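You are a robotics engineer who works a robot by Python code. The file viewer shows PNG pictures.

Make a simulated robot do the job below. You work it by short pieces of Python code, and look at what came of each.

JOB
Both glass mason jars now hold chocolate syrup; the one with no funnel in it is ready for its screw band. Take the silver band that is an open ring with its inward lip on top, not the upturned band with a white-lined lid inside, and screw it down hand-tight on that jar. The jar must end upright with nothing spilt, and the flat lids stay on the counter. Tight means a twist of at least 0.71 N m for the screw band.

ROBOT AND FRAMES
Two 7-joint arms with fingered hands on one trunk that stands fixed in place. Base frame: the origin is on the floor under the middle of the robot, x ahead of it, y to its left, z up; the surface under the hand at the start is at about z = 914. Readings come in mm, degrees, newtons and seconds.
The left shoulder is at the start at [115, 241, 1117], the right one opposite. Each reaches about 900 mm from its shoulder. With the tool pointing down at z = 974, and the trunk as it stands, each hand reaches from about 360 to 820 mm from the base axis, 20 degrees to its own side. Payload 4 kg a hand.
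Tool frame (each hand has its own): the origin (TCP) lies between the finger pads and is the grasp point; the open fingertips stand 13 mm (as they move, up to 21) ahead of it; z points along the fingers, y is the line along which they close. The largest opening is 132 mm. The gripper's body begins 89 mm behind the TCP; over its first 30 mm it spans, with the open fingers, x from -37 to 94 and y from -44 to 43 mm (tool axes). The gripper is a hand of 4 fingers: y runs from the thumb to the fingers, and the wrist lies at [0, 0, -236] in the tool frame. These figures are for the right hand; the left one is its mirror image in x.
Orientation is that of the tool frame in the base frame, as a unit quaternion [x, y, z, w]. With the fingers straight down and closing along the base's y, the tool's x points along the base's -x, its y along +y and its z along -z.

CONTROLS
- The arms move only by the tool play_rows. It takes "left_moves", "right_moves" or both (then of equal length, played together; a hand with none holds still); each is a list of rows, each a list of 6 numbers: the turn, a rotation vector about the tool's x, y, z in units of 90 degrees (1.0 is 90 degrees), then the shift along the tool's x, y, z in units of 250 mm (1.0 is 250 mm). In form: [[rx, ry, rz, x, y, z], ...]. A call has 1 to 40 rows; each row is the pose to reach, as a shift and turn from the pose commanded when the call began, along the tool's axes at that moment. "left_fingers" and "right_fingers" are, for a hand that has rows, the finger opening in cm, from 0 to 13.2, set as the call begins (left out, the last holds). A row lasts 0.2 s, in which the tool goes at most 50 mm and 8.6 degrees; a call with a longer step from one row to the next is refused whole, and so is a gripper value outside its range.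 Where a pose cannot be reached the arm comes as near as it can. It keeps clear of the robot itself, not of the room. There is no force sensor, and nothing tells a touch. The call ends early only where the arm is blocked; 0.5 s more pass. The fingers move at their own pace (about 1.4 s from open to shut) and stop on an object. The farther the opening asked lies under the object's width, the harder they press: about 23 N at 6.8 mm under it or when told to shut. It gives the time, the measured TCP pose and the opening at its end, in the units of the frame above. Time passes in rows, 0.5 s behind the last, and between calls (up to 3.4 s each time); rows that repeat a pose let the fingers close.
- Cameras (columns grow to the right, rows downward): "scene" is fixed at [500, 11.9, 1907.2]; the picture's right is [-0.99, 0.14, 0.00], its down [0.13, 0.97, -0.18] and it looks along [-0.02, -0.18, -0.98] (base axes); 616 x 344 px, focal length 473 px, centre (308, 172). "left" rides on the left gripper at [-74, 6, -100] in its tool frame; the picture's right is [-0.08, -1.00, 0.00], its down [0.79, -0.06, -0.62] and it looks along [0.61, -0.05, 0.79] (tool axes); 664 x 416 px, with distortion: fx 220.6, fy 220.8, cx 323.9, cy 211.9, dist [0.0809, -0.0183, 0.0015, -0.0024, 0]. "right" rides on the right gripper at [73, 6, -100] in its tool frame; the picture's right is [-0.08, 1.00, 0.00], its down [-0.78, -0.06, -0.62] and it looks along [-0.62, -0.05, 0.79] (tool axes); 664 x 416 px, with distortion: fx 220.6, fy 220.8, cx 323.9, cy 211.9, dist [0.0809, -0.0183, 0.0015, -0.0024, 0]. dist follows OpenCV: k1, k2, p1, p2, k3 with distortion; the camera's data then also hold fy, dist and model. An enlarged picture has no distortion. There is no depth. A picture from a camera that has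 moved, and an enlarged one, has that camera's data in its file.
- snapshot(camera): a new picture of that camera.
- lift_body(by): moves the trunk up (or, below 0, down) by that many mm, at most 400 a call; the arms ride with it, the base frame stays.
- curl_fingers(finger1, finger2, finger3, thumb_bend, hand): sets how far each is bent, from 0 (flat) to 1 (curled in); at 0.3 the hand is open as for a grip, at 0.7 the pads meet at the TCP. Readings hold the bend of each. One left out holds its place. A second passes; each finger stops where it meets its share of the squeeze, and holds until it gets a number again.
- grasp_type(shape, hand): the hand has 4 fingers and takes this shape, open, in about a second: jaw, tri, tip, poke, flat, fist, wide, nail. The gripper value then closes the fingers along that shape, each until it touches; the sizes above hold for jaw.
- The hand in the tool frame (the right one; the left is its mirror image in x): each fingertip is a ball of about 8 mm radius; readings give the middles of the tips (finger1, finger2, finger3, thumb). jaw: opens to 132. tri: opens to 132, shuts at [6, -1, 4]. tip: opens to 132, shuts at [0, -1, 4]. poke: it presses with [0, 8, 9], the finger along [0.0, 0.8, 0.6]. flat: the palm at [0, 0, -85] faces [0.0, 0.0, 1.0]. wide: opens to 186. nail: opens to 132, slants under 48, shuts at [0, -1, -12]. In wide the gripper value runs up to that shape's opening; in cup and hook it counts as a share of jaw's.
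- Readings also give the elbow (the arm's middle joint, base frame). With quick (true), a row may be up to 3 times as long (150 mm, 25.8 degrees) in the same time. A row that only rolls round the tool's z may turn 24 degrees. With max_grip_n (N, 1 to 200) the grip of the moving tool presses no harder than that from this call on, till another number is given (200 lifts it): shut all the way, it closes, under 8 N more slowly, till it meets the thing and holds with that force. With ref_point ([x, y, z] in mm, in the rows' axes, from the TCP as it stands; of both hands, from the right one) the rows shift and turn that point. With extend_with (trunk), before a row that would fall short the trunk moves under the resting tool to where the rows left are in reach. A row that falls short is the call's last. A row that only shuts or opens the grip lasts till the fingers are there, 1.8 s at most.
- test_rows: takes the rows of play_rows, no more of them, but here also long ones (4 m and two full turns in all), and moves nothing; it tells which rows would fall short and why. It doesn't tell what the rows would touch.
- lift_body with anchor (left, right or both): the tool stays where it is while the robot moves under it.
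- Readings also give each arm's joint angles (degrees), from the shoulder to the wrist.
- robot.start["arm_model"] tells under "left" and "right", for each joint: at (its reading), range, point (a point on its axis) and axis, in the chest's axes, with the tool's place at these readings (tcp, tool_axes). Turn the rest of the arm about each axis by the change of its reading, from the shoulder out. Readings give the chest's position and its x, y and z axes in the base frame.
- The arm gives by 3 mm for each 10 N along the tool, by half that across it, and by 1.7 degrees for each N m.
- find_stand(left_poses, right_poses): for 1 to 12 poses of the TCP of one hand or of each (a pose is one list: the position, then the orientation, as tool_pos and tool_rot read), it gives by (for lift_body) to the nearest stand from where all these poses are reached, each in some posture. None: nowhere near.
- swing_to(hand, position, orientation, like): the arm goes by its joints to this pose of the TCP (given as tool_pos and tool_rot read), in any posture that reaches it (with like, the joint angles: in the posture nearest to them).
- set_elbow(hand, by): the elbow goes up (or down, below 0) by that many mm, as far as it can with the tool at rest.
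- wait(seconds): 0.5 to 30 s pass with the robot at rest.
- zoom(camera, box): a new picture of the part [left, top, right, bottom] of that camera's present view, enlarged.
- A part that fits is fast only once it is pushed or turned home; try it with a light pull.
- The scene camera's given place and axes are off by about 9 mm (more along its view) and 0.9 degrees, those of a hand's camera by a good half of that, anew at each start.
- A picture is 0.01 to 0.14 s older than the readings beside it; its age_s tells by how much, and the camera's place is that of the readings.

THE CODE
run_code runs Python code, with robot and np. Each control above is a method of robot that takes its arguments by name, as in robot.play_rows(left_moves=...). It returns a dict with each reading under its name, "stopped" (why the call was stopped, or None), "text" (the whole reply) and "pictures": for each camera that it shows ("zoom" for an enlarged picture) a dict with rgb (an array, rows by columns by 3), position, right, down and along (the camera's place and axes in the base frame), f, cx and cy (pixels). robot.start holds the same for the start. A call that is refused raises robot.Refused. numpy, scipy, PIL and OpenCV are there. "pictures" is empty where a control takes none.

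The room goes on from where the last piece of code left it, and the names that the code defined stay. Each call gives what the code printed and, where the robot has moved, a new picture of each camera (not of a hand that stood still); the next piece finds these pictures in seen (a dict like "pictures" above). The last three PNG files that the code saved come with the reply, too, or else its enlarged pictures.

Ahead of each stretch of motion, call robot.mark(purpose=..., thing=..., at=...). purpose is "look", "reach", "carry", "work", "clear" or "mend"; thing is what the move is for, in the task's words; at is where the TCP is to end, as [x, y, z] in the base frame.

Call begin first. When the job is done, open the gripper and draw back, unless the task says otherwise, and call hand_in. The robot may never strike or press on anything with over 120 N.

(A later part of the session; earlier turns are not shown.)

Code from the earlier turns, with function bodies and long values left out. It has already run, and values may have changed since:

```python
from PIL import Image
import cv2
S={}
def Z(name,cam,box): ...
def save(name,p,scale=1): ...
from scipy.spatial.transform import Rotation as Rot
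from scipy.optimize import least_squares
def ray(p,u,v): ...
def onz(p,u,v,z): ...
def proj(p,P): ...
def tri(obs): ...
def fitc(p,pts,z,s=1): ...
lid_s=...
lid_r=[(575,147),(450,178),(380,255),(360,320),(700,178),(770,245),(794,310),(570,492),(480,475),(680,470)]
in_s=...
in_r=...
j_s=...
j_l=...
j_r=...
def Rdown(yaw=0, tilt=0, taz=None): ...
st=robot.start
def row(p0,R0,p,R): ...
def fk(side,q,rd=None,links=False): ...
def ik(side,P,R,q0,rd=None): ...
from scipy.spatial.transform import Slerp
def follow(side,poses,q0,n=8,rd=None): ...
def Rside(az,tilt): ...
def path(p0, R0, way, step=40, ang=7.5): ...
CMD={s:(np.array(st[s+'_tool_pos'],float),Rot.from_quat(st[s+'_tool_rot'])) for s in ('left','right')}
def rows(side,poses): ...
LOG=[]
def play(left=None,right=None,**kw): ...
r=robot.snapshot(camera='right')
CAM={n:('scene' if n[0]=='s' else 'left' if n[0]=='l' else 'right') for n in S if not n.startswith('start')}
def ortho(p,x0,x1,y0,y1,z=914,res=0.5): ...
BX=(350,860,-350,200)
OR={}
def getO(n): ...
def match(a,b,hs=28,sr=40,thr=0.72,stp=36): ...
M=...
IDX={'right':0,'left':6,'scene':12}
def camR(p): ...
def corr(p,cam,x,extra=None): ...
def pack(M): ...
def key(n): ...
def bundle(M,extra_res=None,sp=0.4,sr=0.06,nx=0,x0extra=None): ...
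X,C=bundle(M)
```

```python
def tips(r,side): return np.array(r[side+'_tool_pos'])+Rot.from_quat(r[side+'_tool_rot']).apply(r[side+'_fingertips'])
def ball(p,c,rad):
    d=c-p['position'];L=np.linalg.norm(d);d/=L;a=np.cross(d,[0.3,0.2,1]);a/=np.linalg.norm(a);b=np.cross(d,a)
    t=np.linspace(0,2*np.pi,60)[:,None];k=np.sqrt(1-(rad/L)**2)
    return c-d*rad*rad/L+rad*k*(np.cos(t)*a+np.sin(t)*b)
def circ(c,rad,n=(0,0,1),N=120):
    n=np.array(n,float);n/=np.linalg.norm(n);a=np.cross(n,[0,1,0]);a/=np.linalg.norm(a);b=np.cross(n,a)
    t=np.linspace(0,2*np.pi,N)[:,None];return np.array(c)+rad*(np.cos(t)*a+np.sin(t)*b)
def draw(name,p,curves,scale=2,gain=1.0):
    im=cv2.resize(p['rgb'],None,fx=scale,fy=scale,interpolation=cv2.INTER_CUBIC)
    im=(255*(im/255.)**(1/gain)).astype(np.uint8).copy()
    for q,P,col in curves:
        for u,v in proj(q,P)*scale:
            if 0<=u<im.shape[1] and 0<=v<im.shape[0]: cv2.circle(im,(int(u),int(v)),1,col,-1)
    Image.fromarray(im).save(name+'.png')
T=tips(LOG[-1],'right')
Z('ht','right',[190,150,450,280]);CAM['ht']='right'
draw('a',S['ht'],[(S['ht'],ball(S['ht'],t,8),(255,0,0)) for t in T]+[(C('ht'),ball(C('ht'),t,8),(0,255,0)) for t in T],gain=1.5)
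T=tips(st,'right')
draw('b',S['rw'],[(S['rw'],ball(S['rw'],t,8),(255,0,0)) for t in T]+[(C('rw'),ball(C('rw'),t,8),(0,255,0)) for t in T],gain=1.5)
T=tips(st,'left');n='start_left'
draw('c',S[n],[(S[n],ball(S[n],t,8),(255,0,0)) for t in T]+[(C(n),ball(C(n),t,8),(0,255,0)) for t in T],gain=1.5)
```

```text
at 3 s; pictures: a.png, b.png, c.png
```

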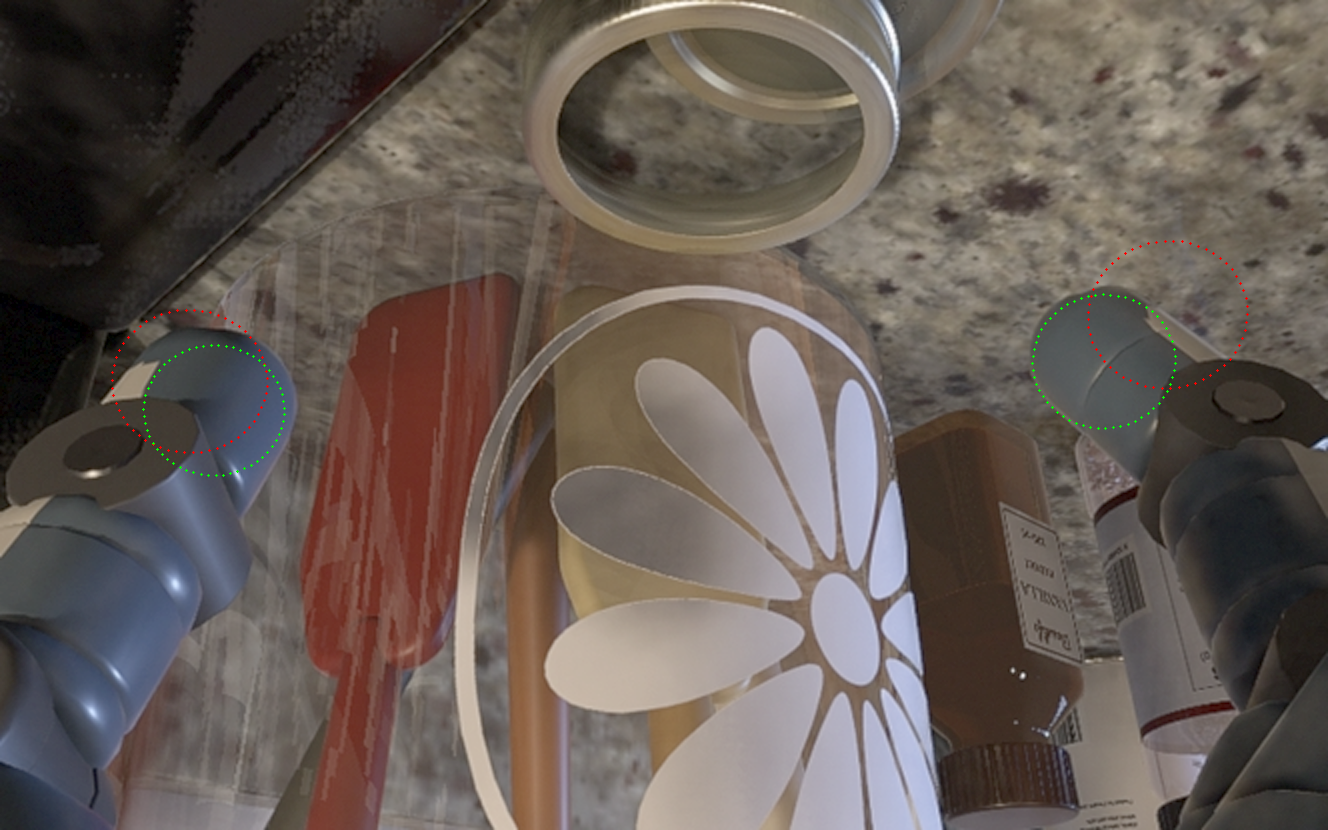

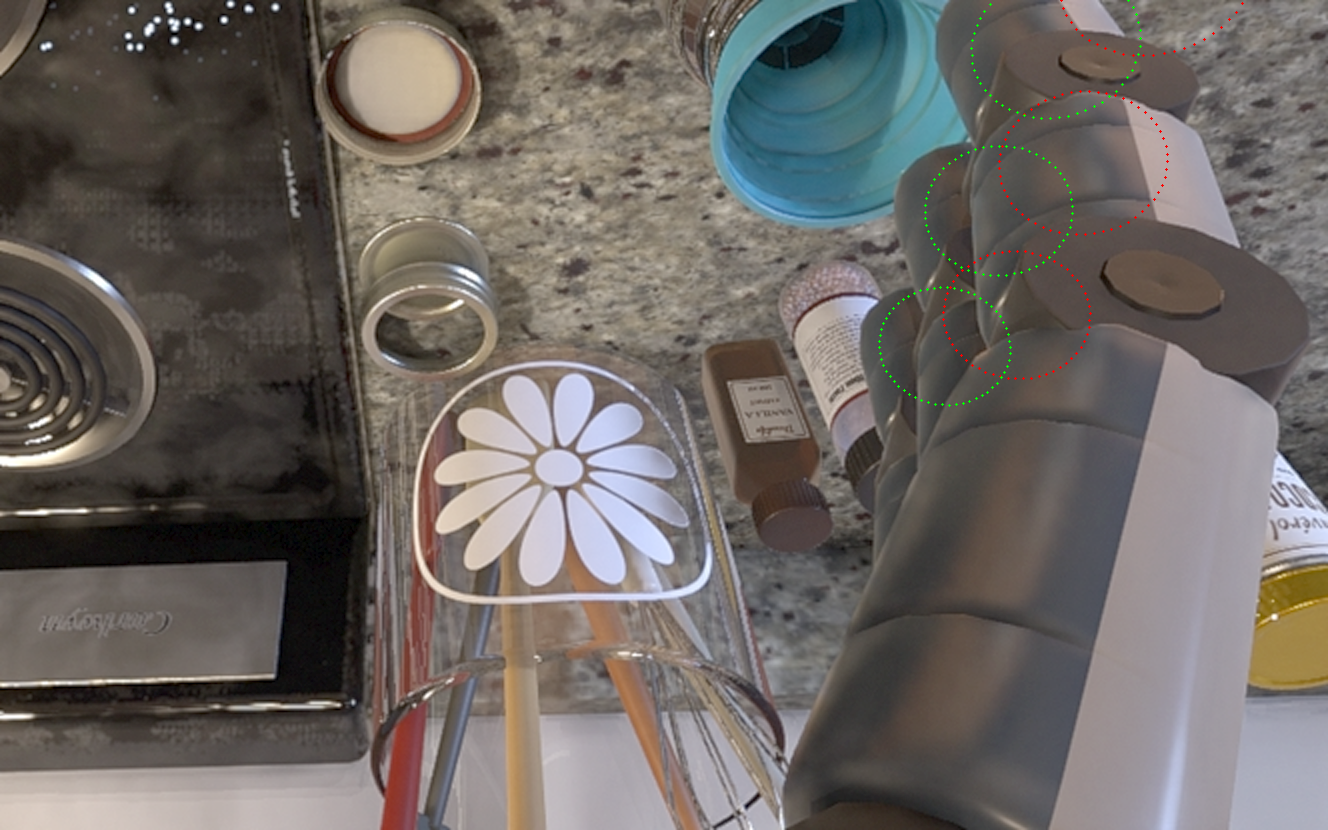

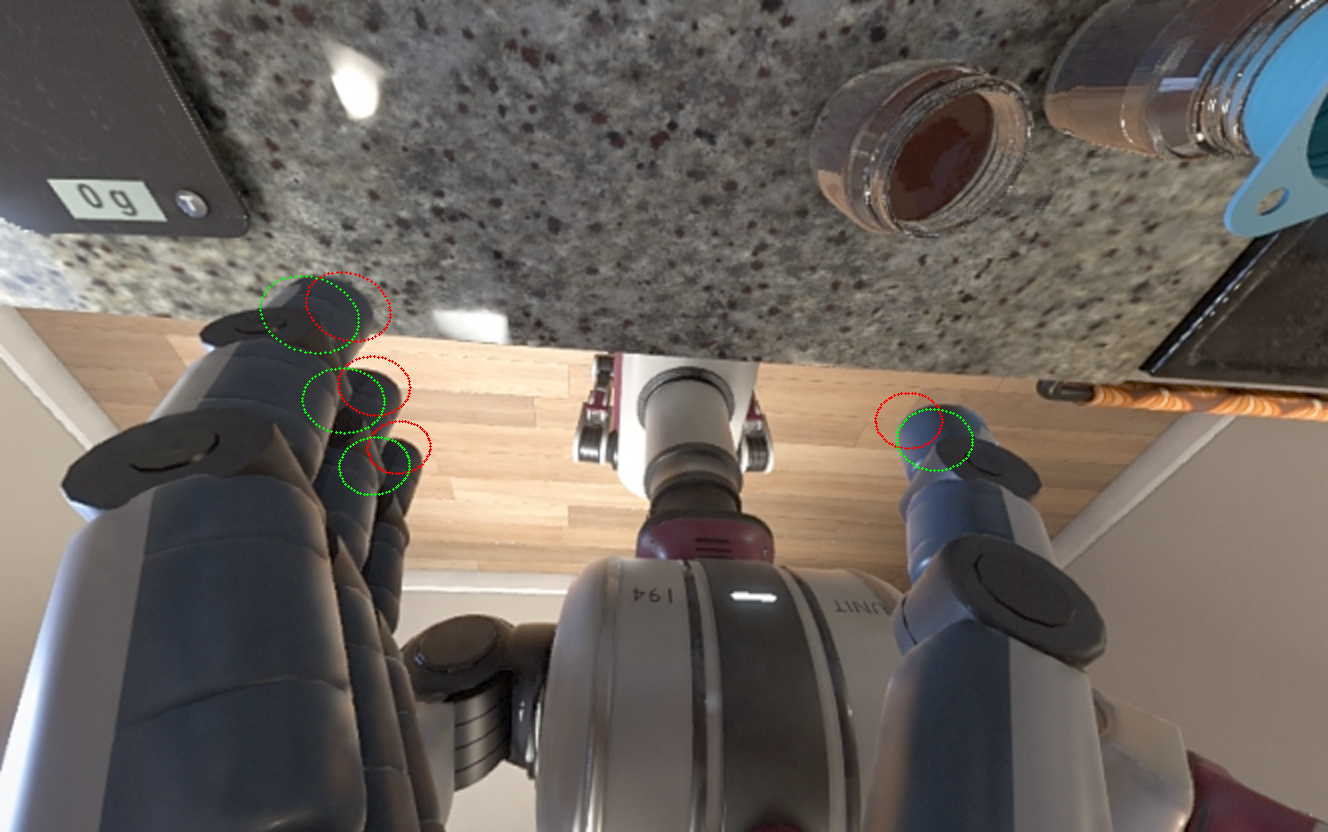

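```python
def nrm(a,b): v=np.array([a,b,1.]);return v/np.linalg.norm(v)
def cres(q,pts,c,n,rad,s=2):
    # distance (mm, across the ray) between picked rays and a circle
    P=circ(c,rad,n,720)-q['position'];out=[]
    for u,v in pts:
        d=ray(q,u/s,v/s);t=((c-q['position'])@n)/(d@n);X_=q['position']+t*d;w=X_-c;w/=np.linalg.norm(w)
        tg=np.cross(n,w);m=np.cross(d,tg);m/=np.linalg.norm(m)
        out.append((np.linalg.norm(X_-c)-rad)*abs(m@w))
    return np.array(out)
in_h=[(590,390),(485,404),(400,450),(355,505),(344,555),(365,625),(430,678),(520,708),(590,714),(690,698),(770,648),(812,580),(818,535),(795,475),(740,428),(670,398)]
obs=[(C('hb'),in_h,1),(C('rb'),in_r,.7),(C('sb'),in_s,.7)]
s=least_squares(lambda a:np.concatenate([w*cres(q,p,a[:3],nrm(a[3],a[4]),a[5]) for q,p,w in obs]),[775,-312,935,0,0,28])
print(s.x.round(3),np.abs(s.fun).max().round(2),np.degrees(np.arctan(s.x[3:5])));BT=s.x[:3];BN=nrm(*s.x[3:5]);RI=s.x[5]
bot_h=[(590,229),(490,243),(400,280),(330,340),(700,245),(790,295),(850,360)]
bot_r=[(600,297),(500,314),(420,362),(700,315),(770,362)]
bot_s=[(738,330),(730,440),(680,525),(600,585),(510,610),(715,240)]
s=least_squares(lambda a:np.concatenate([cres(q,p,BT-BN*a[0],BN,a[1]) for q,p in [(C('hb'),bot_h),(C('rb'),bot_r),(C('sb'),bot_s)]]),[17,35]);print('band h,r',s.x,s.fun.round(1));BH,BR=s.x
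lid_h=[(800,52),(690,68),(590,118),(510,195),(930,85),(1020,170),(1049,270),(1020,380),(950,462),(750,540),(620,522),(520,460)]
s=least_squares(lambda a:np.concatenate([cres(q,p,a[:3],nrm(0,0),a[3]) for q,p in [(C('hb'),lid_h),(C('rb'),lid_r),(C('sb'),lid_s)]]),[748,-312,917,33]);print('lid',s.x.round(1),np.abs(s.fun).max());LID=s.x
print('holder',fitc(C('rb'),[(1000,560),(900,567),(820,582),(1100,567),(1200,592),(1300,635),(580,700),(520,750),(470,820)],918,2)[0],[onz(C('hb'),u/2,v/2,918).round() for u,v in [(320,635),(150,645),(0,690),(700,735),(800,820)]])
for z in (914,918,922,926,930):
    print(z,'stove',[onz(C('hb'),u/2,v/2,z)[:2].round(1) for u,v in [(615,0),(300,282),(0,562)]],[onz(C('rb'),u/2,v/2,z)[:2].round(1) for u,v in [(255,0),(305,410),(358,820)]],[onz(C('rb'),u/2,v/2,z)[:2].round(1) for u,v in [(278,0),(330,410),(375,820)]])
draw('a',S['hb'],[(C('hb'),circ(BT,RI,BN),(0,255,0)),(C('hb'),circ(BT-BN*BH,BR,BN),(255,0,0)),(C('hb'),circ(BT-BN*1.5,35,BN),(255,255,0))],gain=1.6)
draw('b',S['rb'],[(C('rb'),circ(BT,RI,BN),(0,255,0)),(C('rb'),circ(BT-BN*BH,BR,BN),(255,0,0))],gain=2)
obs=[(C('sj'),j_s,1),(C('lj'),j_l,.5),(C('rj'),j_r,.7)]
s=least_squares(lambda a:np.concatenate([w*cres(q,p,a[:3],nrm(0,0),a[3]) for q,p,w in obs]),[530,-46,1035,28]);print('jar',s.x.round(1),s.fun.round(1));JR=s.x
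```

```text
[ 7.68744e+02 -3.08681e+02  9.32520e+02  3.80000e-02 -3.00000e-03
  2.83650e+01] 0.54 [ 2.1746796  -0.19984105]
band h,r [14.87480545 36.46557778] [ 0.2 -0.  -0.1 -0.2  0.2 -0.3 -0.4  0.2 -0.  -0.6  0.2 -0.6 -0.5  0.4
  0.5  0.4  0.1  0.4]
lid [ 740.1 -309.7  915.2   33.3] 0.8762821180756712
holder [ 879.  -250.8   89.3] [array([ 813., -313.,  918.]), array([ 831., -328.,  918.]), array([ 854., -338.,  918.]), array([ 790., -258.,  918.]), array([ 793., -230.,  918.])]
914 stove [array([ 725.8, -349.8]), array([ 772.8, -350.3]), array([ 835.6, -349.8])] [array([ 678.4, -352.7]), array([ 755., -353.]), array([ 846.7, -352.9])] [array([ 678.6, -349.4]), array([ 755.3, -349.1]), array([ 846.9, -350. ])]
918 stove [array([ 724.4, -351.7]), array([ 770.3, -352.2]), array([ 831.6, -351.7])] [array([ 675.8, -352.2]), array([ 751.7, -352.5]), array([ 842.6, -352.4])] [array([ 676. , -348.9]), array([ 752. , -348.6]), array([ 842.7, -349.5])]
922 stove [array([ 722.9, -353.6]), array([ 767.7, -354.1]), array([ 827.5, -353.6])] [array([ 673.1, -351.7]), array([ 748.4, -352. ]), array([ 838.4, -351.9])] [array([ 673.4, -348.4]), array([ 748.7, -348.2]), array([ 838.6, -349. ])]
926 stove [array([ 721.4, -355.5]), array([ 765.1, -356. ]), array([ 823.5, -355.5])] [array([ 670.5, -351.2]), array([ 745.1, -351.5]), array([ 834.3, -351.4])] [array([ 670.7, -348. ]), array([ 745.4, -347.7]), array([ 834.5, -348.5])]
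930 stove [array([ 720. , -357.4]), array([ 762.5, -357.9]), array([ 819.4, -357.5])] [array([ 667.9, -350.7]), array([ 741.8, -351. ]), array([ 830.2, -350.9])] [array([ 668.1, -347.5]), array([ 742.1, -347.2]), array([ 830.3, -348.1])]
jar [ 523.3  -39.4 1032.8   28.1] [-0.8 -0.2 -0.6 -0.7 -0.6 -0.  -0.3 -0.5 -0.4  0.2  0.1 -0.8  0.4  0.3
  0.2  0.2  0.2 -0.1 -0.   0.6  1.1  0.9  0.9 -0.4 -0.   0.2  0.5  0.3
  0.4  0.3  0.6  0.5 -0.2  0.2  0.5  0.7  0.4]
at 3 s; pictures: a.png, b.png
```

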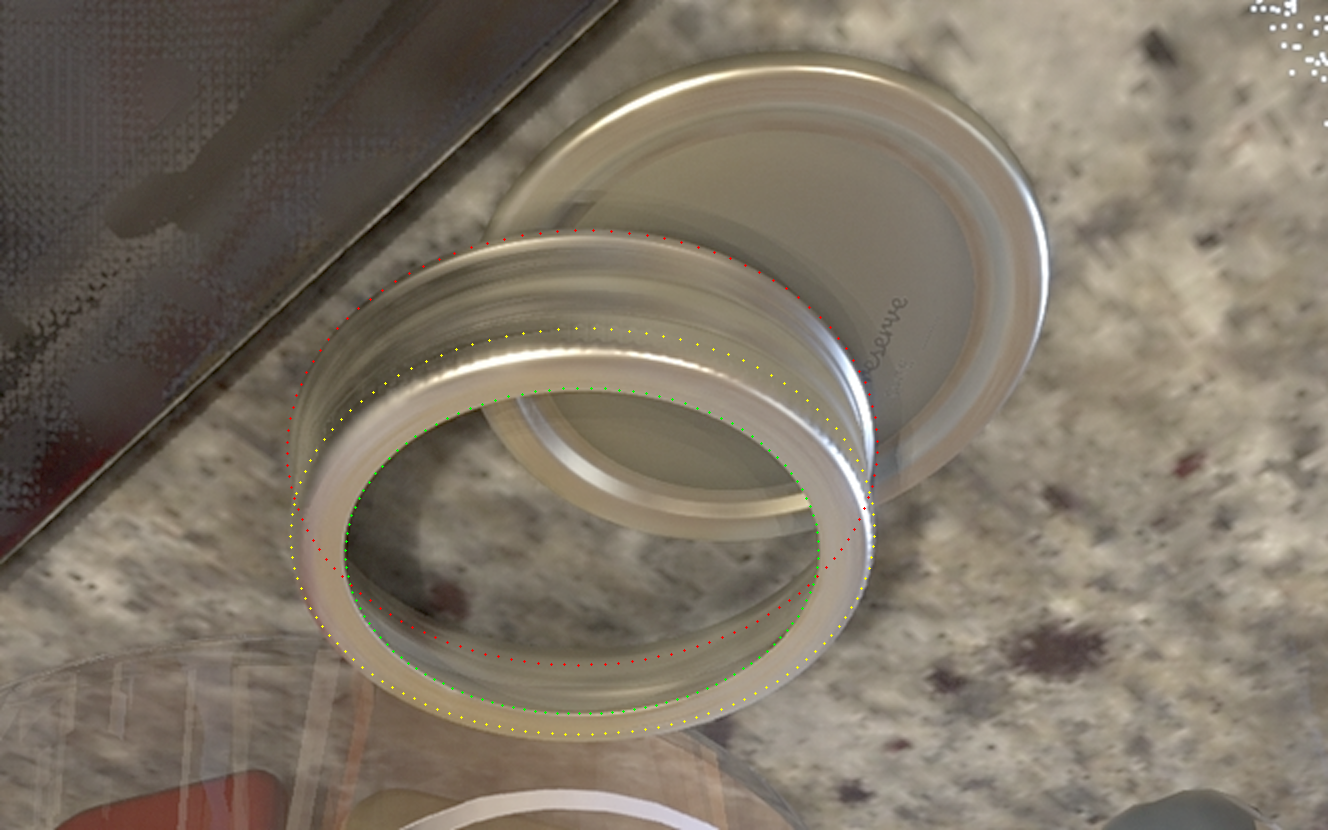

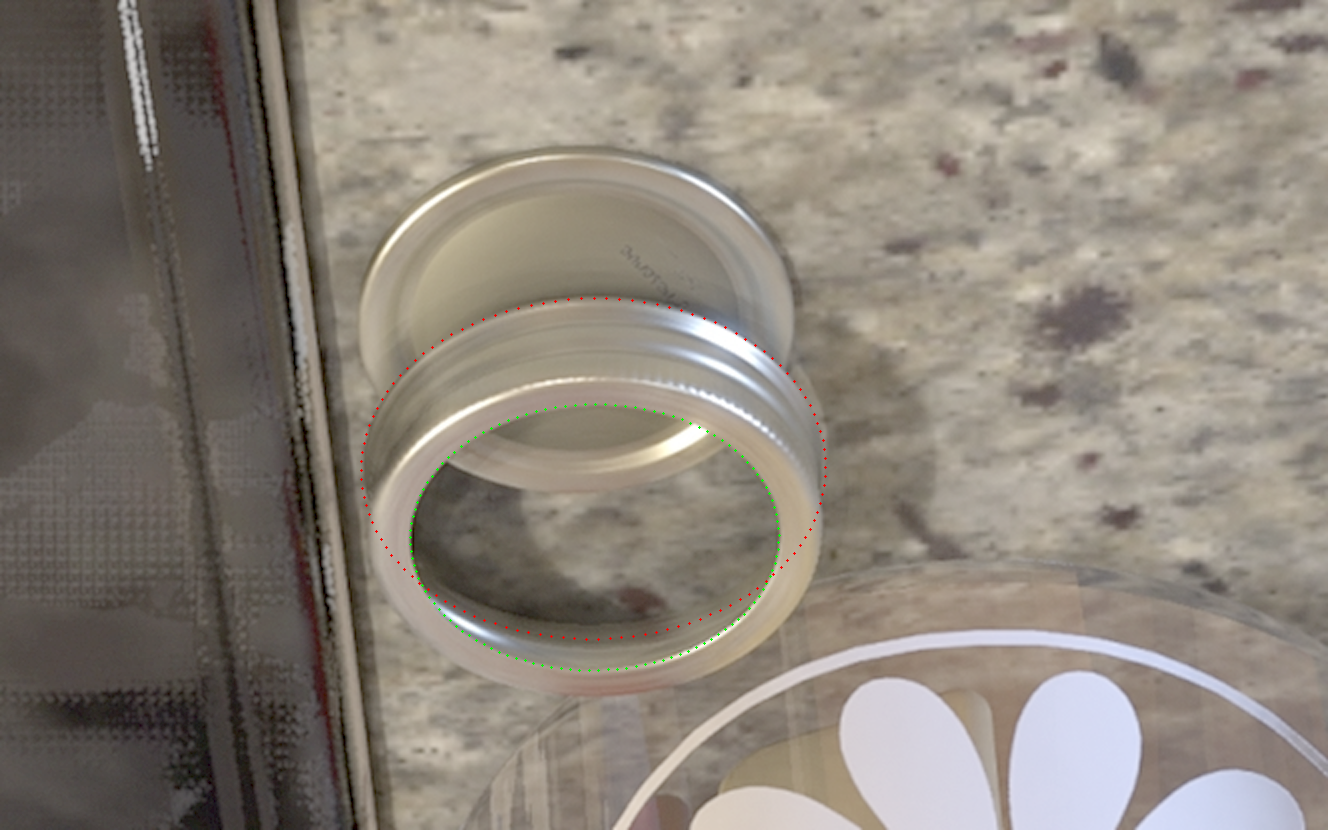

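```python
def sync(side,r=None):
    r=r or LOG[-1];CMD[side]=(np.array(r[side+'_tool_pos'],float),Rot.from_quat(r[side+'_tool_rot']))
def align(a,b):
    a=np.array(a,float)/np.linalg.norm(a);b=np.array(b,float)/np.linalg.norm(b);v=np.cross(a,b);s=np.linalg.norm(v)
    return Rot.from_rotvec(v/s*np.arctan2(s,a@b)) if s>1e-9 else Rot.identity()
def ease(p0,R0,p1,R1,n):
    t=np.linspace(0,1,n+1)[1:];t=1-(1-t)**1.7;sl=Slerp([0,1],Rot.concatenate([R0,R1]))
    return [(np.array(p0)+(np.array(p1)-np.array(p0))*k,sl(k)) for k in t]
RG=align([0,0,1],BN)*Rdown(54,23)
BC=BT-BN*6.0
G=BC-RG.apply([0.4,-0.5,4.5])
print(G, G+RG.apply([[0.2,50,5.3],[0.6,-51,3.5],[23,102,-12],[-23,102,-12]]))
sync('right')
pre=G+[-8,-11,36]
ps=path(*CMD['right'],[(pre,RG)],step=25)+ease(pre,RG,G+[0,0,2],RG,4)
print(robot.test_rows(right_moves=rows('right',ps))['text'])
r=play(right=ps,right_fingers=8.5)
print(tips(r,'right').round(1))
Z('gb','right',[200,110,460,290]);CAM['gb']='right';q=C('gb')
draw('a',S['gb'],[(q,circ(BT,RI,BN),(0,255,0))]+[(q,ball(q,t,8),(255,0,0)) for t in tips(r,'right')],gain=1.6)
```

```text
[ 767.45915143 -309.50538553  930.86285815] [[ 727.95960771 -278.57520473  927.51025298]
 [ 809.03506422 -338.80789202  925.72315105]
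 [ 669.89016601 -270.48665962  936.76473181]
 [ 695.4452562  -236.29147879  953.90027888]]
every row is in reach
right fingertips at the last pose, as now bent (base frame): [[669.0, -269.0, 939.0], [725.0, -275.0, 931.0], [695.0, -234.0, 956.0], [812.0, -339.0, 929.0]]
right err [0.1 0.  0.5] [ 0.08 -0.49 -0.14]
time_s: 5.2
left_tool_pos: [482.4, 102.7, 1193.4]
left_tool_rot: [0.0, 1.0, 0.0, 0.0]
left_opening: 131.9
left_shape: jaw
left_bend: [0.3, 0.3, 0.3, 0.3]
left_fingertips: [[-22.8, 73.7, 4.7], [0.1, 74.9, 5.0], [22.3, 74.2, 4.9], [-0.1, -75.7, 4.1]]
left_joint angles: [169.1, 20.6, 54.6, 92.4, -32.1, -88.7, 141.0]
left_elbow: [271.1, 338.6, 1409.8]
right_tool_pos: [767.6, -309.5, 933.4]
right_tool_rot: [-0.442, 0.876, 0.099, 0.166]
right_opening: 85.2
right_shape: tip
right_bend: [0.01, 0.44, 0.01, 0.44]
right_fingertips: [[23.4, 102.6, -12.0], [0.8, 49.5, 5.1], [-23.2, 101.6, -12.0], [-0.4, -52.5, 3.5]]
right_joint angles: [117.2, 35.9, 66.1, 50.6, -54.6, -69.5, -135.9]
right_elbow: [403.5, -422.3, 1174.0]
right joints allow a turn about the tool's z of: [340.0, -40.0]
trunk travel left (down, up): [-133.0, 218.0]
chest position: [93.9, 0.1, 1125.3]
chest axes: [[0.9694, 0.0, -0.2454], [0.0, 1.0, 0.0], [0.2454, 0.0, 0.9694]]
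[[ 669.4 -270.2  938.4]
 [ 728.2 -279.3  929.7]
 [ 696.  -236.2  956. ]
 [ 810.9 -339.   928.9]]
at 5 s; pictures: scene, right, a.png
```

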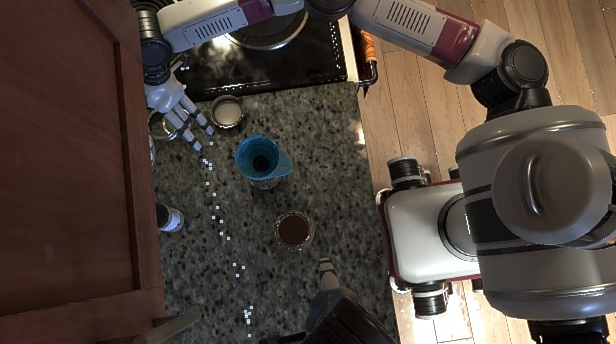

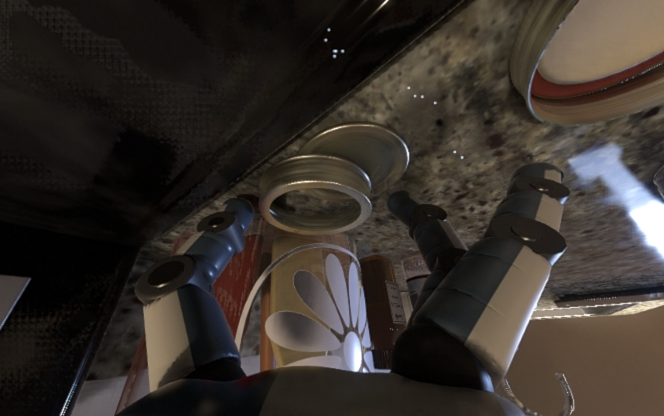

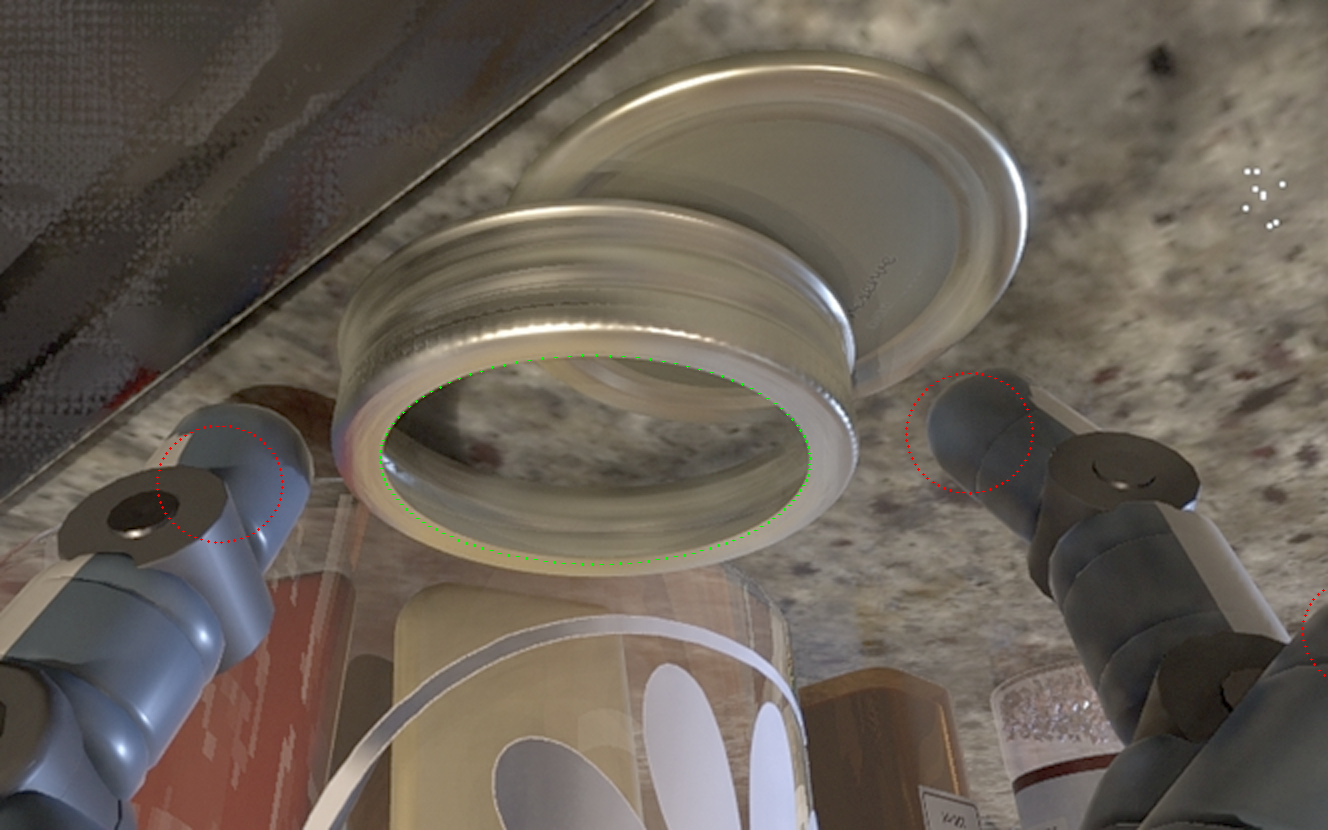

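```python
sync('right');p,R=CMD['right']
p1=p+R.apply([0,-1.8,0])+[0,0,-2.8]
r=play(right=[(p1,R)])
r=play(right=[(p1,R)]*2,right_fingers=0,max_grip_n=14)
print(tips(r,'right').round(1))
Z('gc','right',[200,110,460,290]);CAM['gc']='right';q=C('gc')
draw('a',S['gc'],[(q,circ(BT,RI,BN),(0,255,0))]+[(q,ball(q,t,8),(255,0,0)) for t in tips(r,'right')],gain=1.6)
```

```text
right err [-1.5  0.8  1.1] [-0.01  0.22  0.19]
time_s: 5.7
left_tool_pos: [482.6, 102.6, 1193.2]
left_tool_rot: [0.0, 1.0, 0.0, 0.0]
left_opening: 131.9
left_shape: jaw
left_bend: [0.3, 0.3, 0.3, 0.3]
left_fingertips: [[-22.8, 73.7, 4.7], [0.1, 74.9, 5.0], [22.3, 74.2, 4.9], [-0.1, -75.7, 4.1]]
left_joint angles: [169.1, 20.6, 54.6, 92.4, -32.1, -88.7, 141.0]
left_elbow: [271.1, 338.6, 1409.8]
right_tool_pos: [767.6, -309.8, 931.7]
right_tool_rot: [-0.443, 0.875, 0.1, 0.164]
right_opening: 85.2
right_shape: tip
right_bend: [0.01, 0.44, 0.01, 0.44]
right_fingertips: [[23.4, 102.6, -12.0], [0.8, 49.5, 5.1], [-23.2, 101.6, -12.0], [-0.4, -52.5, 3.5]]
right_joint angles: [116.7, 35.5, 66.2, 49.6, -54.4, -69.6, -136.5]
right_elbow: [405.3, -415.4, 1173.8]
right joints allow a turn about the tool's z of: [330.0, -40.0]
trunk travel left (down, up): [-133.0, 218.0]
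chest position: [94.1, 0.1, 1125.2]
chest axes: [[0.9694, 0.0, -0.2456], [0.0, 1.0, 0.0], [0.2456, 0.0, 0.9694]]
right err [-1.4  0.9  1.2] [0.05 0.15 0.03]
time_s: 7.8
left_tool_pos: [482.4, 102.7, 1193.4]
left_tool_rot: [0.0, 1.0, 0.0, 0.0]
left_opening: 131.9
left_shape: jaw
left_bend: [0.3, 0.3, 0.3, 0.3]
left_fingertips: [[-22.8, 73.7, 4.7], [0.1, 74.9, 5.0], [22.3, 74.2, 4.9], [-0.1, -75.7, 4.1]]
left_joint angles: [169.1, 20.6, 54.6, 92.4, -32.1, -88.7, 141.0]
left_elbow: [271.1, 338.6, 1409.8]
right_tool_pos: [767.7, -309.7, 931.8]
right_tool_rot: [-0.442, 0.876, 0.1, 0.165]
right_opening: 64.6
right_shape: tip
right_bend: [0.13, 0.53, 0.13, 0.48]
right_fingertips: [[23.4, 90.3, -2.5], [0.0, 36.2, 5.0], [-23.7, 90.7, -3.1], [0.2, -46.1, 2.7]]
right_joint angles: [116.7, 35.5, 66.1, 49.7, -54.4, -69.5, -136.5]
right_elbow: [405.3, -415.4, 1173.8]
right joints allow a turn about the tool's z of: [330.0, -40.0]
trunk travel left (down, up): [-133.0, 218.0]
chest position: [93.9, 0.1, 1125.2]
chest axes: [[0.9694, 0.0, -0.2454], [0.0, 1.0, 0.0], [0.2454, 0.0, 0.9694]]
[[ 681.3 -274.6  927.9]
 [ 739.5 -286.8  928.2]
 [ 707.  -239.7  946.3]
 [ 805.4 -336.1  927.9]]
at 8 s; pictures: scene, right, a.png
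```

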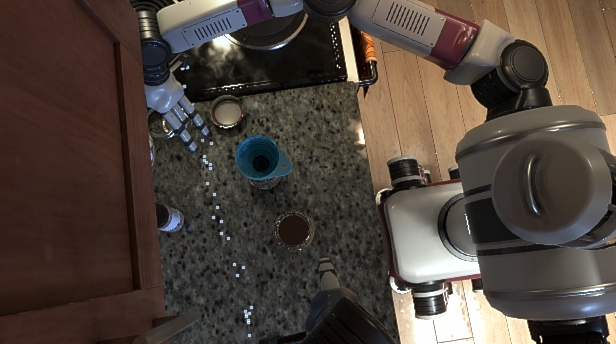

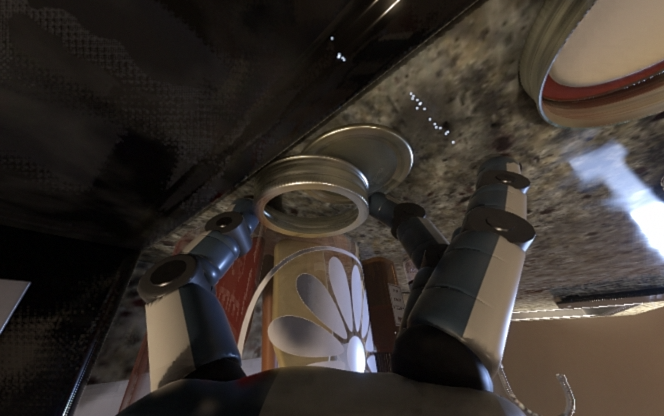

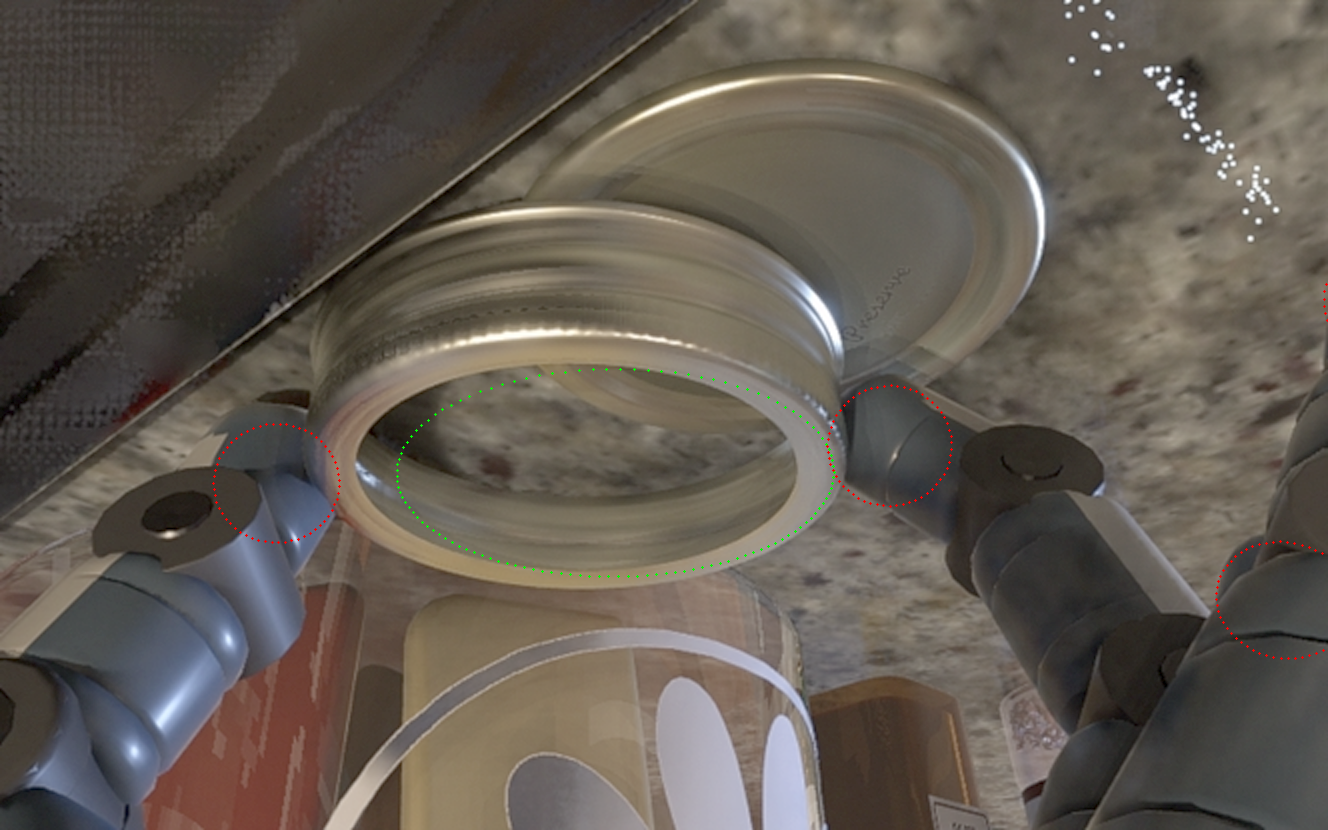

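```python
robot.mark(purpose='carry',thing='silver screw band',at=[523,-39,1040])
p,R=CMD['right']
ps=[(p+d,R) for d in np.array([[-.5,0,5],[-2,-.5,14],[-6,-2,28],[-12,-4,44]])]
r=play(right=ps)
Z('gd','right',[220,130,420,260]);CAM['gd']='right';q=C('gd')
save('a',S['gd'],2)
save('b',Z('sw','scene',[120,0,300,100]),2)
def intool(q,r,side):
    R=Rot.from_quat(r[side+'_tool_rot']).inv();o=dict(q)
    o.update(position=R.apply(q['position']-np.array(r[side+'_tool_pos'])),right=R.apply(q['right']),down=R.apply(q['down']),along=R.apply(q['along']));return o
t=intool(C('gc'),LOG[-2],'right')
def onx(p,u,v,x): d=ray(p,u,v);return p['position']+d*(x-p['position'][0])/d[0]
print([onx(t,u/2,v/2,x).round() for u,v,x in [(1035,462,10),(1185,668,10),(178,512,12),(-10,715,13)]])
t=intool(C('start_right'),st,'right')
print([onx(t,u/2,v/2,x).round() for u,v,x in [(937,343,33),(966,435,34),(378,443,12),(362,535,13)]])
```

```text
right err [-1.5  0.2 -0.1] [0.05 0.15 0.03]
time_s: 9.3
left_tool_pos: [482.4, 102.7, 1193.4]
left_tool_rot: [0.0, 1.0, 0.0, 0.0]
left_opening: 131.9
left_shape: jaw
left_bend: [0.3, 0.3, 0.3, 0.3]
left_fingertips: [[-22.8, 73.7, 4.7], [0.1, 74.9, 5.0], [22.3, 74.2, 4.9], [-0.1, -75.7, 4.1]]
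left_joint angles: [169.5, 20.7, 54.7, 92.3, -32.0, -89.0, 141.0]
left_elbow: [273.0, 337.4, 1409.5]
right_tool_pos: [755.6, -314.4, 974.5]
right_tool_rot: [-0.442, 0.876, 0.1, 0.165]
right_opening: 64.6
right_shape: tip
right_bend: [0.24, 0.53, 0.24, 0.48]
right_fingertips: [[22.9, 79.4, 3.4], [0.0, 36.2, 5.0], [-23.2, 80.3, 3.4], [0.2, -46.1, 2.7]]
right_joint angles: [121.8, 38.1, 67.2, 53.8, -55.9, -73.2, -133.5]
right_elbow: [392.1, -433.0, 1193.9]
right joints allow a turn about the tool's z of: [340.0, -40.0]
trunk travel left (down, up): [-133.0, 218.0]
chest position: [94.9, 0.7, 1123.1]
chest axes: [[0.968, 0.0, -0.2508], [0.0, 1.0, 0.0], [0.2508, 0.0, 0.968]]
[array([ 10.,  49., -13.]), array([ 10.,  53., -43.]), array([ 12., -49., -17.]), array([ 13., -55., -46.])]
[array([ 33.,  66., -17.]), array([ 34.,  54., -49.]), array([ 12., -70., -17.]), array([ 13., -57., -48.])]
at 9 s; pictures: scene, right, a.png, b.png
```

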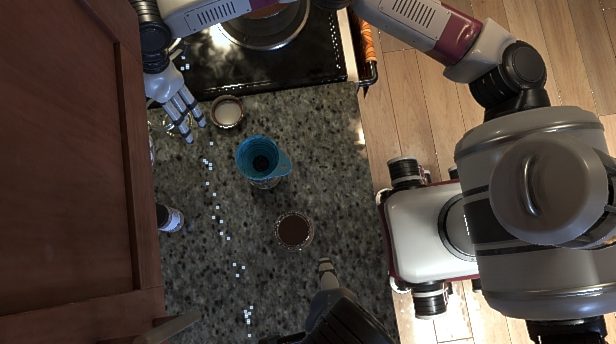

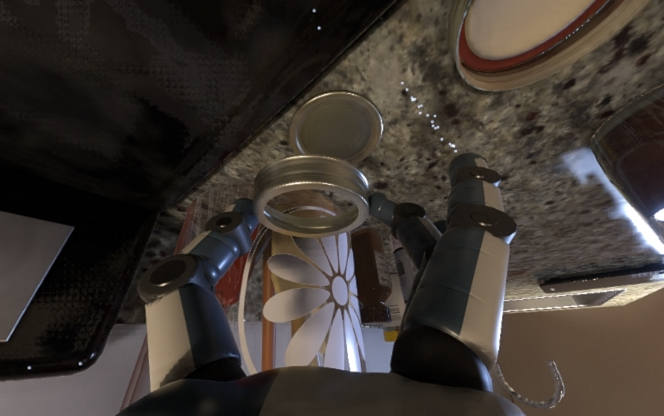

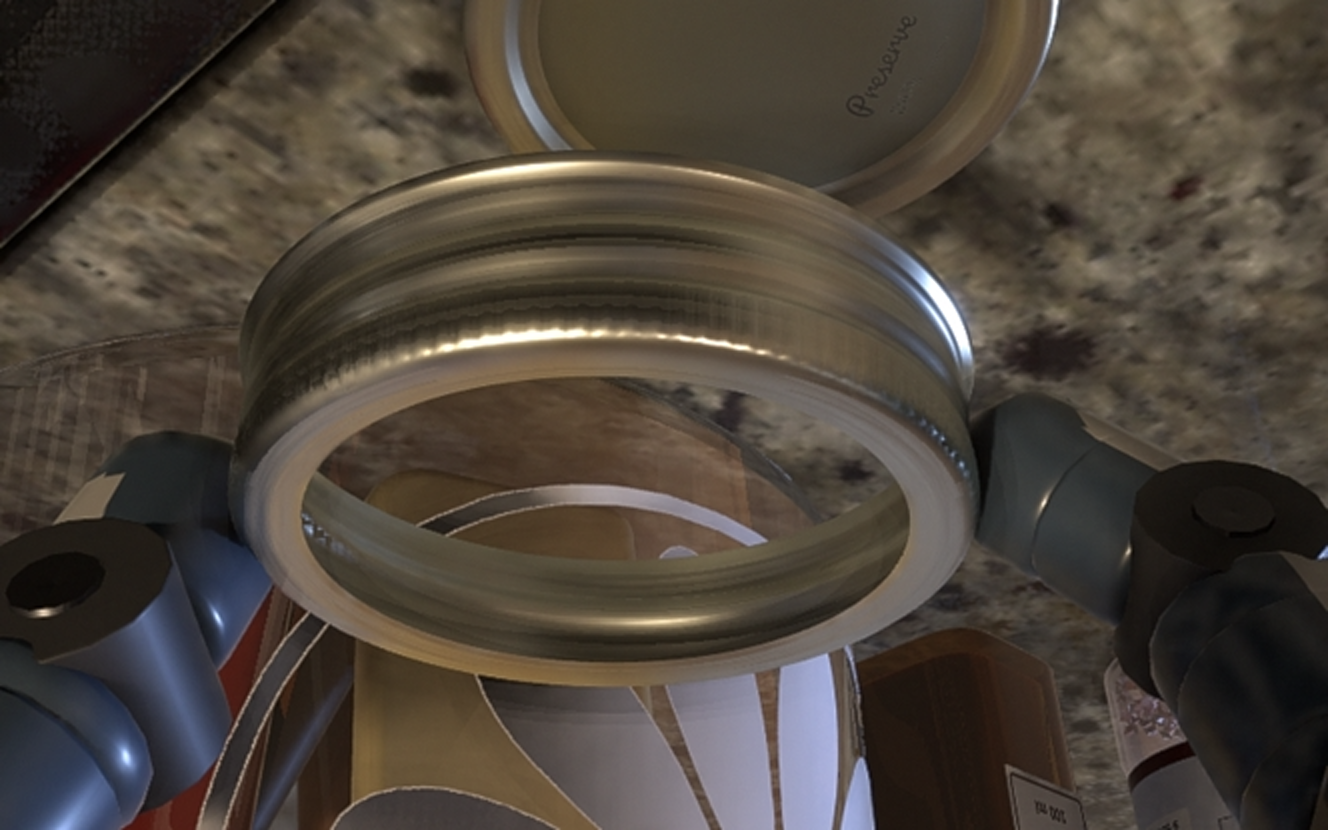

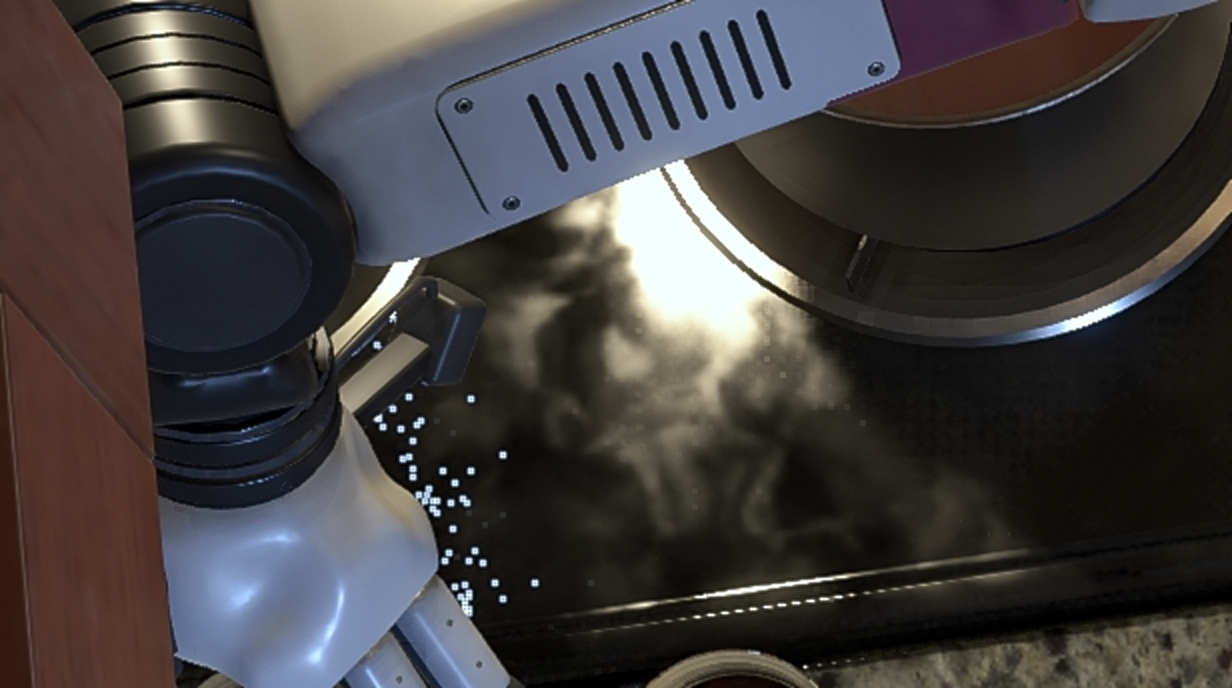

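```python
in_g=[(600,376),(480,386),(380,422),(318,472),(302,515),(330,575),(410,625),(520,654),(610,661),(720,652),(820,622),(890,572),(910,525),(895,478),(830,427),(730,390)]
bot_g=[(600,151),(480,163),(370,200),(280,265),(720,162),(830,197),(915,255)]
q=C('gd');p,R=np.array(r['right_tool_pos']),Rot.from_quat(r['right_tool_rot'])
s=least_squares(lambda a:cres(q,in_g,a[:3],nrm(a[3],a[4]),RI),[*(p+[0,0,3]),0,0]);print(s.x.round(3),np.abs(s.fun).max().round(2),np.degrees(np.arctan(s.x[3:5])))
print(cres(q,bot_g,s.x[:3]-nrm(*s.x[3:5])*BH,nrm(*s.x[3:5]),BR).round(1))
bt=R.inv().apply(s.x[:3]-p);bn=R.inv().apply(nrm(*s.x[3:5]));print('band in tool',bt.round(1),bn.round(3))
def band_pose(top,yaw):
    R=Rdown(yaw,23);R=align(R.apply(bn),[0,0,1])*R
    return np.array(top)-R.apply(bt),R
J=np.array([JR[0],JR[1],965.])
RL=Rside(-88,5);dL=RL.apply([0,0,1])
sync('left');sync('right')
PL=J-dL*85+[0,0,4]
lw=[(np.array([505,105,1110]),Slerp([0,1],Rot.concatenate([CMD['left'][1],RL]))(0.45)),(J-dL*110+[0,0,45],Slerp([0,1],Rot.concatenate([CMD['left'][1],RL]))(0.88)),(PL,RL)]
lps=path(*CMD['left'],lw,step=30,ang=7)
print(len(lps),robot.test_rows(left_moves=rows('left',lps))['text'])
q=np.array(r['left_joint angles'])
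for P,R_ in lps:
    q,e=ik('left',P,R_,q,r);L=fk('left',q,r,True)[2]
    print(P.round(),q.round(),round(e,1),'wrist',L[5].round(),'elbow',L[3].round(),'low tip',(P+R_.apply([[23,75,5],[-23,75,5],[0,-76,4]])).round()[[0,2]].tolist())
```

```text
[ 7.58506e+02 -3.17960e+02  9.75938e+02  4.60000e-02  5.00000e-03] 0.13 [2.64876342 0.27439999]
[ 0.5  0.4  0.1 -0.3  0.6  0.4 -0.1]
band in tool [ 0.5 -4.4 -1.9] [-0.406 -0.005 -0.914]
17 every row is in reach
left fingertips at the last pose, as now bent (base frame): [[594.0, 41.0, 999.0], [594.0, 43.0, 976.0], [594.0, 45.0, 953.0], [444.0, 38.0, 976.0]]
[ 486.  103. 1183.] [170.  25.  56.  97. -35. -83. 139.] 0.0 wrist [ 470.  120. 1418.] elbow [ 265.  362. 1403.] low tip [[469.0, 179.0, 1172.0], [480.0, 28.0, 1184.0]]
[ 489.  104. 1173.] [170.  29.  56. 103. -38. -77. 137.] 0.0 wrist [ 459.  137. 1405.] elbow [ 261.  386. 1395.] low tip [[479.0, 180.0, 1155.0], [478.0, 29.0, 1178.0]]
[ 492.  104. 1162.] [169.  33.  56. 108. -41. -71. 134.] 0.0 wrist [ 450.  155. 1389.] elbow [ 257.  409. 1383.] low tip [[488.0, 180.0, 1139.0], [475.0, 31.0, 1171.0]]
[ 495.  105. 1151.] [169.  38.  57. 112. -44. -65. 131.] 0.0 wrist [ 442.  174. 1371.] elbow [ 255.  431. 1369.] low tip [[499.0, 178.0, 1123.0], [472.0, 33.0, 1164.0]]
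[ 498.  105. 1140.] [168.  42.  56. 116. -47. -59. 129.] 0.0 wrist [ 436.  192. 1351.] elbow [ 253.  453. 1353.] low tip [[509.0, 176.0, 1108.0], [469.0, 36.0, 1156.0]]
[ 501.  105. 1129.] [166.  46.  56. 120. -51. -53. 125.] 0.0 wrist [ 431.  211. 1329.] elbow [ 251.  473. 1334.] low tip [[519.0, 173.0, 1093.0], [466.0, 40.0, 1147.0]]
[ 503.  105. 1118.] [164.  51.  56. 124. -54. -48. 121.] 0.0 wrist [ 429.  229. 1305.] elbow [ 250.  492. 1312.] low tip [[529.0, 169.0, 1079.0], [463.0, 44.0, 1137.0]]
[ 506.  105. 1106.] [161.  55.  56. 126. -57. -43. 115.] 0.0 wrist [ 429.  246. 1279.] elbow [ 250.  509. 1289.] low tip [[538.0, 164.0, 1065.0], [460.0, 48.0, 1126.0]]
[ 508.  103. 1095.] [157.  59.  56. 128. -59. -37. 109.] 0.0 wrist [ 431.  261. 1253.] elbow [ 250.  523. 1265.] low tip [[547.0, 157.0, 1053.0], [457.0, 51.0, 1115.0]]
[ 511.  100. 1084.] [152.  62.  57. 129. -59. -33. 100.] 0.0 wrist [ 435.  273. 1226.] elbow [ 251.  533. 1241.] low tip [[556.0, 148.0, 1042.0], [454.0, 53.0, 1104.0]]
[ 513.   96. 1073.] [145.  65.  60. 129. -56. -28.  89.] 0.0 wrist [ 441.  283. 1198.] elbow [ 255.  541. 1216.] low tip [[565.0, 138.0, 1031.0], [452.0, 55.0, 1092.0]]
[ 515.   90. 1061.] [136.  66.  64. 129. -51. -25.  75.] 0.0 wrist [ 449.  290. 1169.] elbow [ 260.  546. 1190.] low tip [[573.0, 126.0, 1020.0], [450.0, 55.0, 1078.0]]
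[ 517.   84. 1048.] [124.  67.  71. 127. -44. -24.  59.] 0.0 wrist [ 459.  295. 1138.] elbow [ 267.  548. 1162.] low tip [[579.0, 112.0, 1010.0], [449.0, 54.0, 1063.0]]
[ 519.   77. 1034.] [111.  67.  80. 125. -35. -24.  42.] 0.0 wrist [ 470.  297. 1106.] elbow [ 274.  547. 1131.] low tip [[585.0, 98.0, 999.0], [447.0, 53.0, 1046.0]]
[ 519.   70. 1019.] [ 99.  66.  89. 122. -27. -26.  25.] 0.0 wrist [ 483.  297. 1073.] elbow [ 282.  542. 1100.] low tip [[590.0, 84.0, 987.0], [446.0, 52.0, 1027.0]]
[520.  59. 999.] [ 88.  63.  96. 118. -21. -29.  10.] 0.0 wrist [ 497.  291. 1036.] elbow [ 292.  533. 1068.] low tip [[593.0, 66.0, 971.0], [445.0, 47.0, 1003.0]]
[520.  45. 976.] [ 79.  58. 101. 113. -18. -34.  -2.] 0.0 wrist [512. 280. 997.] elbow [ 303.  518. 1034.] low tip [[595.0, 45.0, 953.0], [444.0, 39.0, 976.0]]
at 9 s; pictures: scene
```

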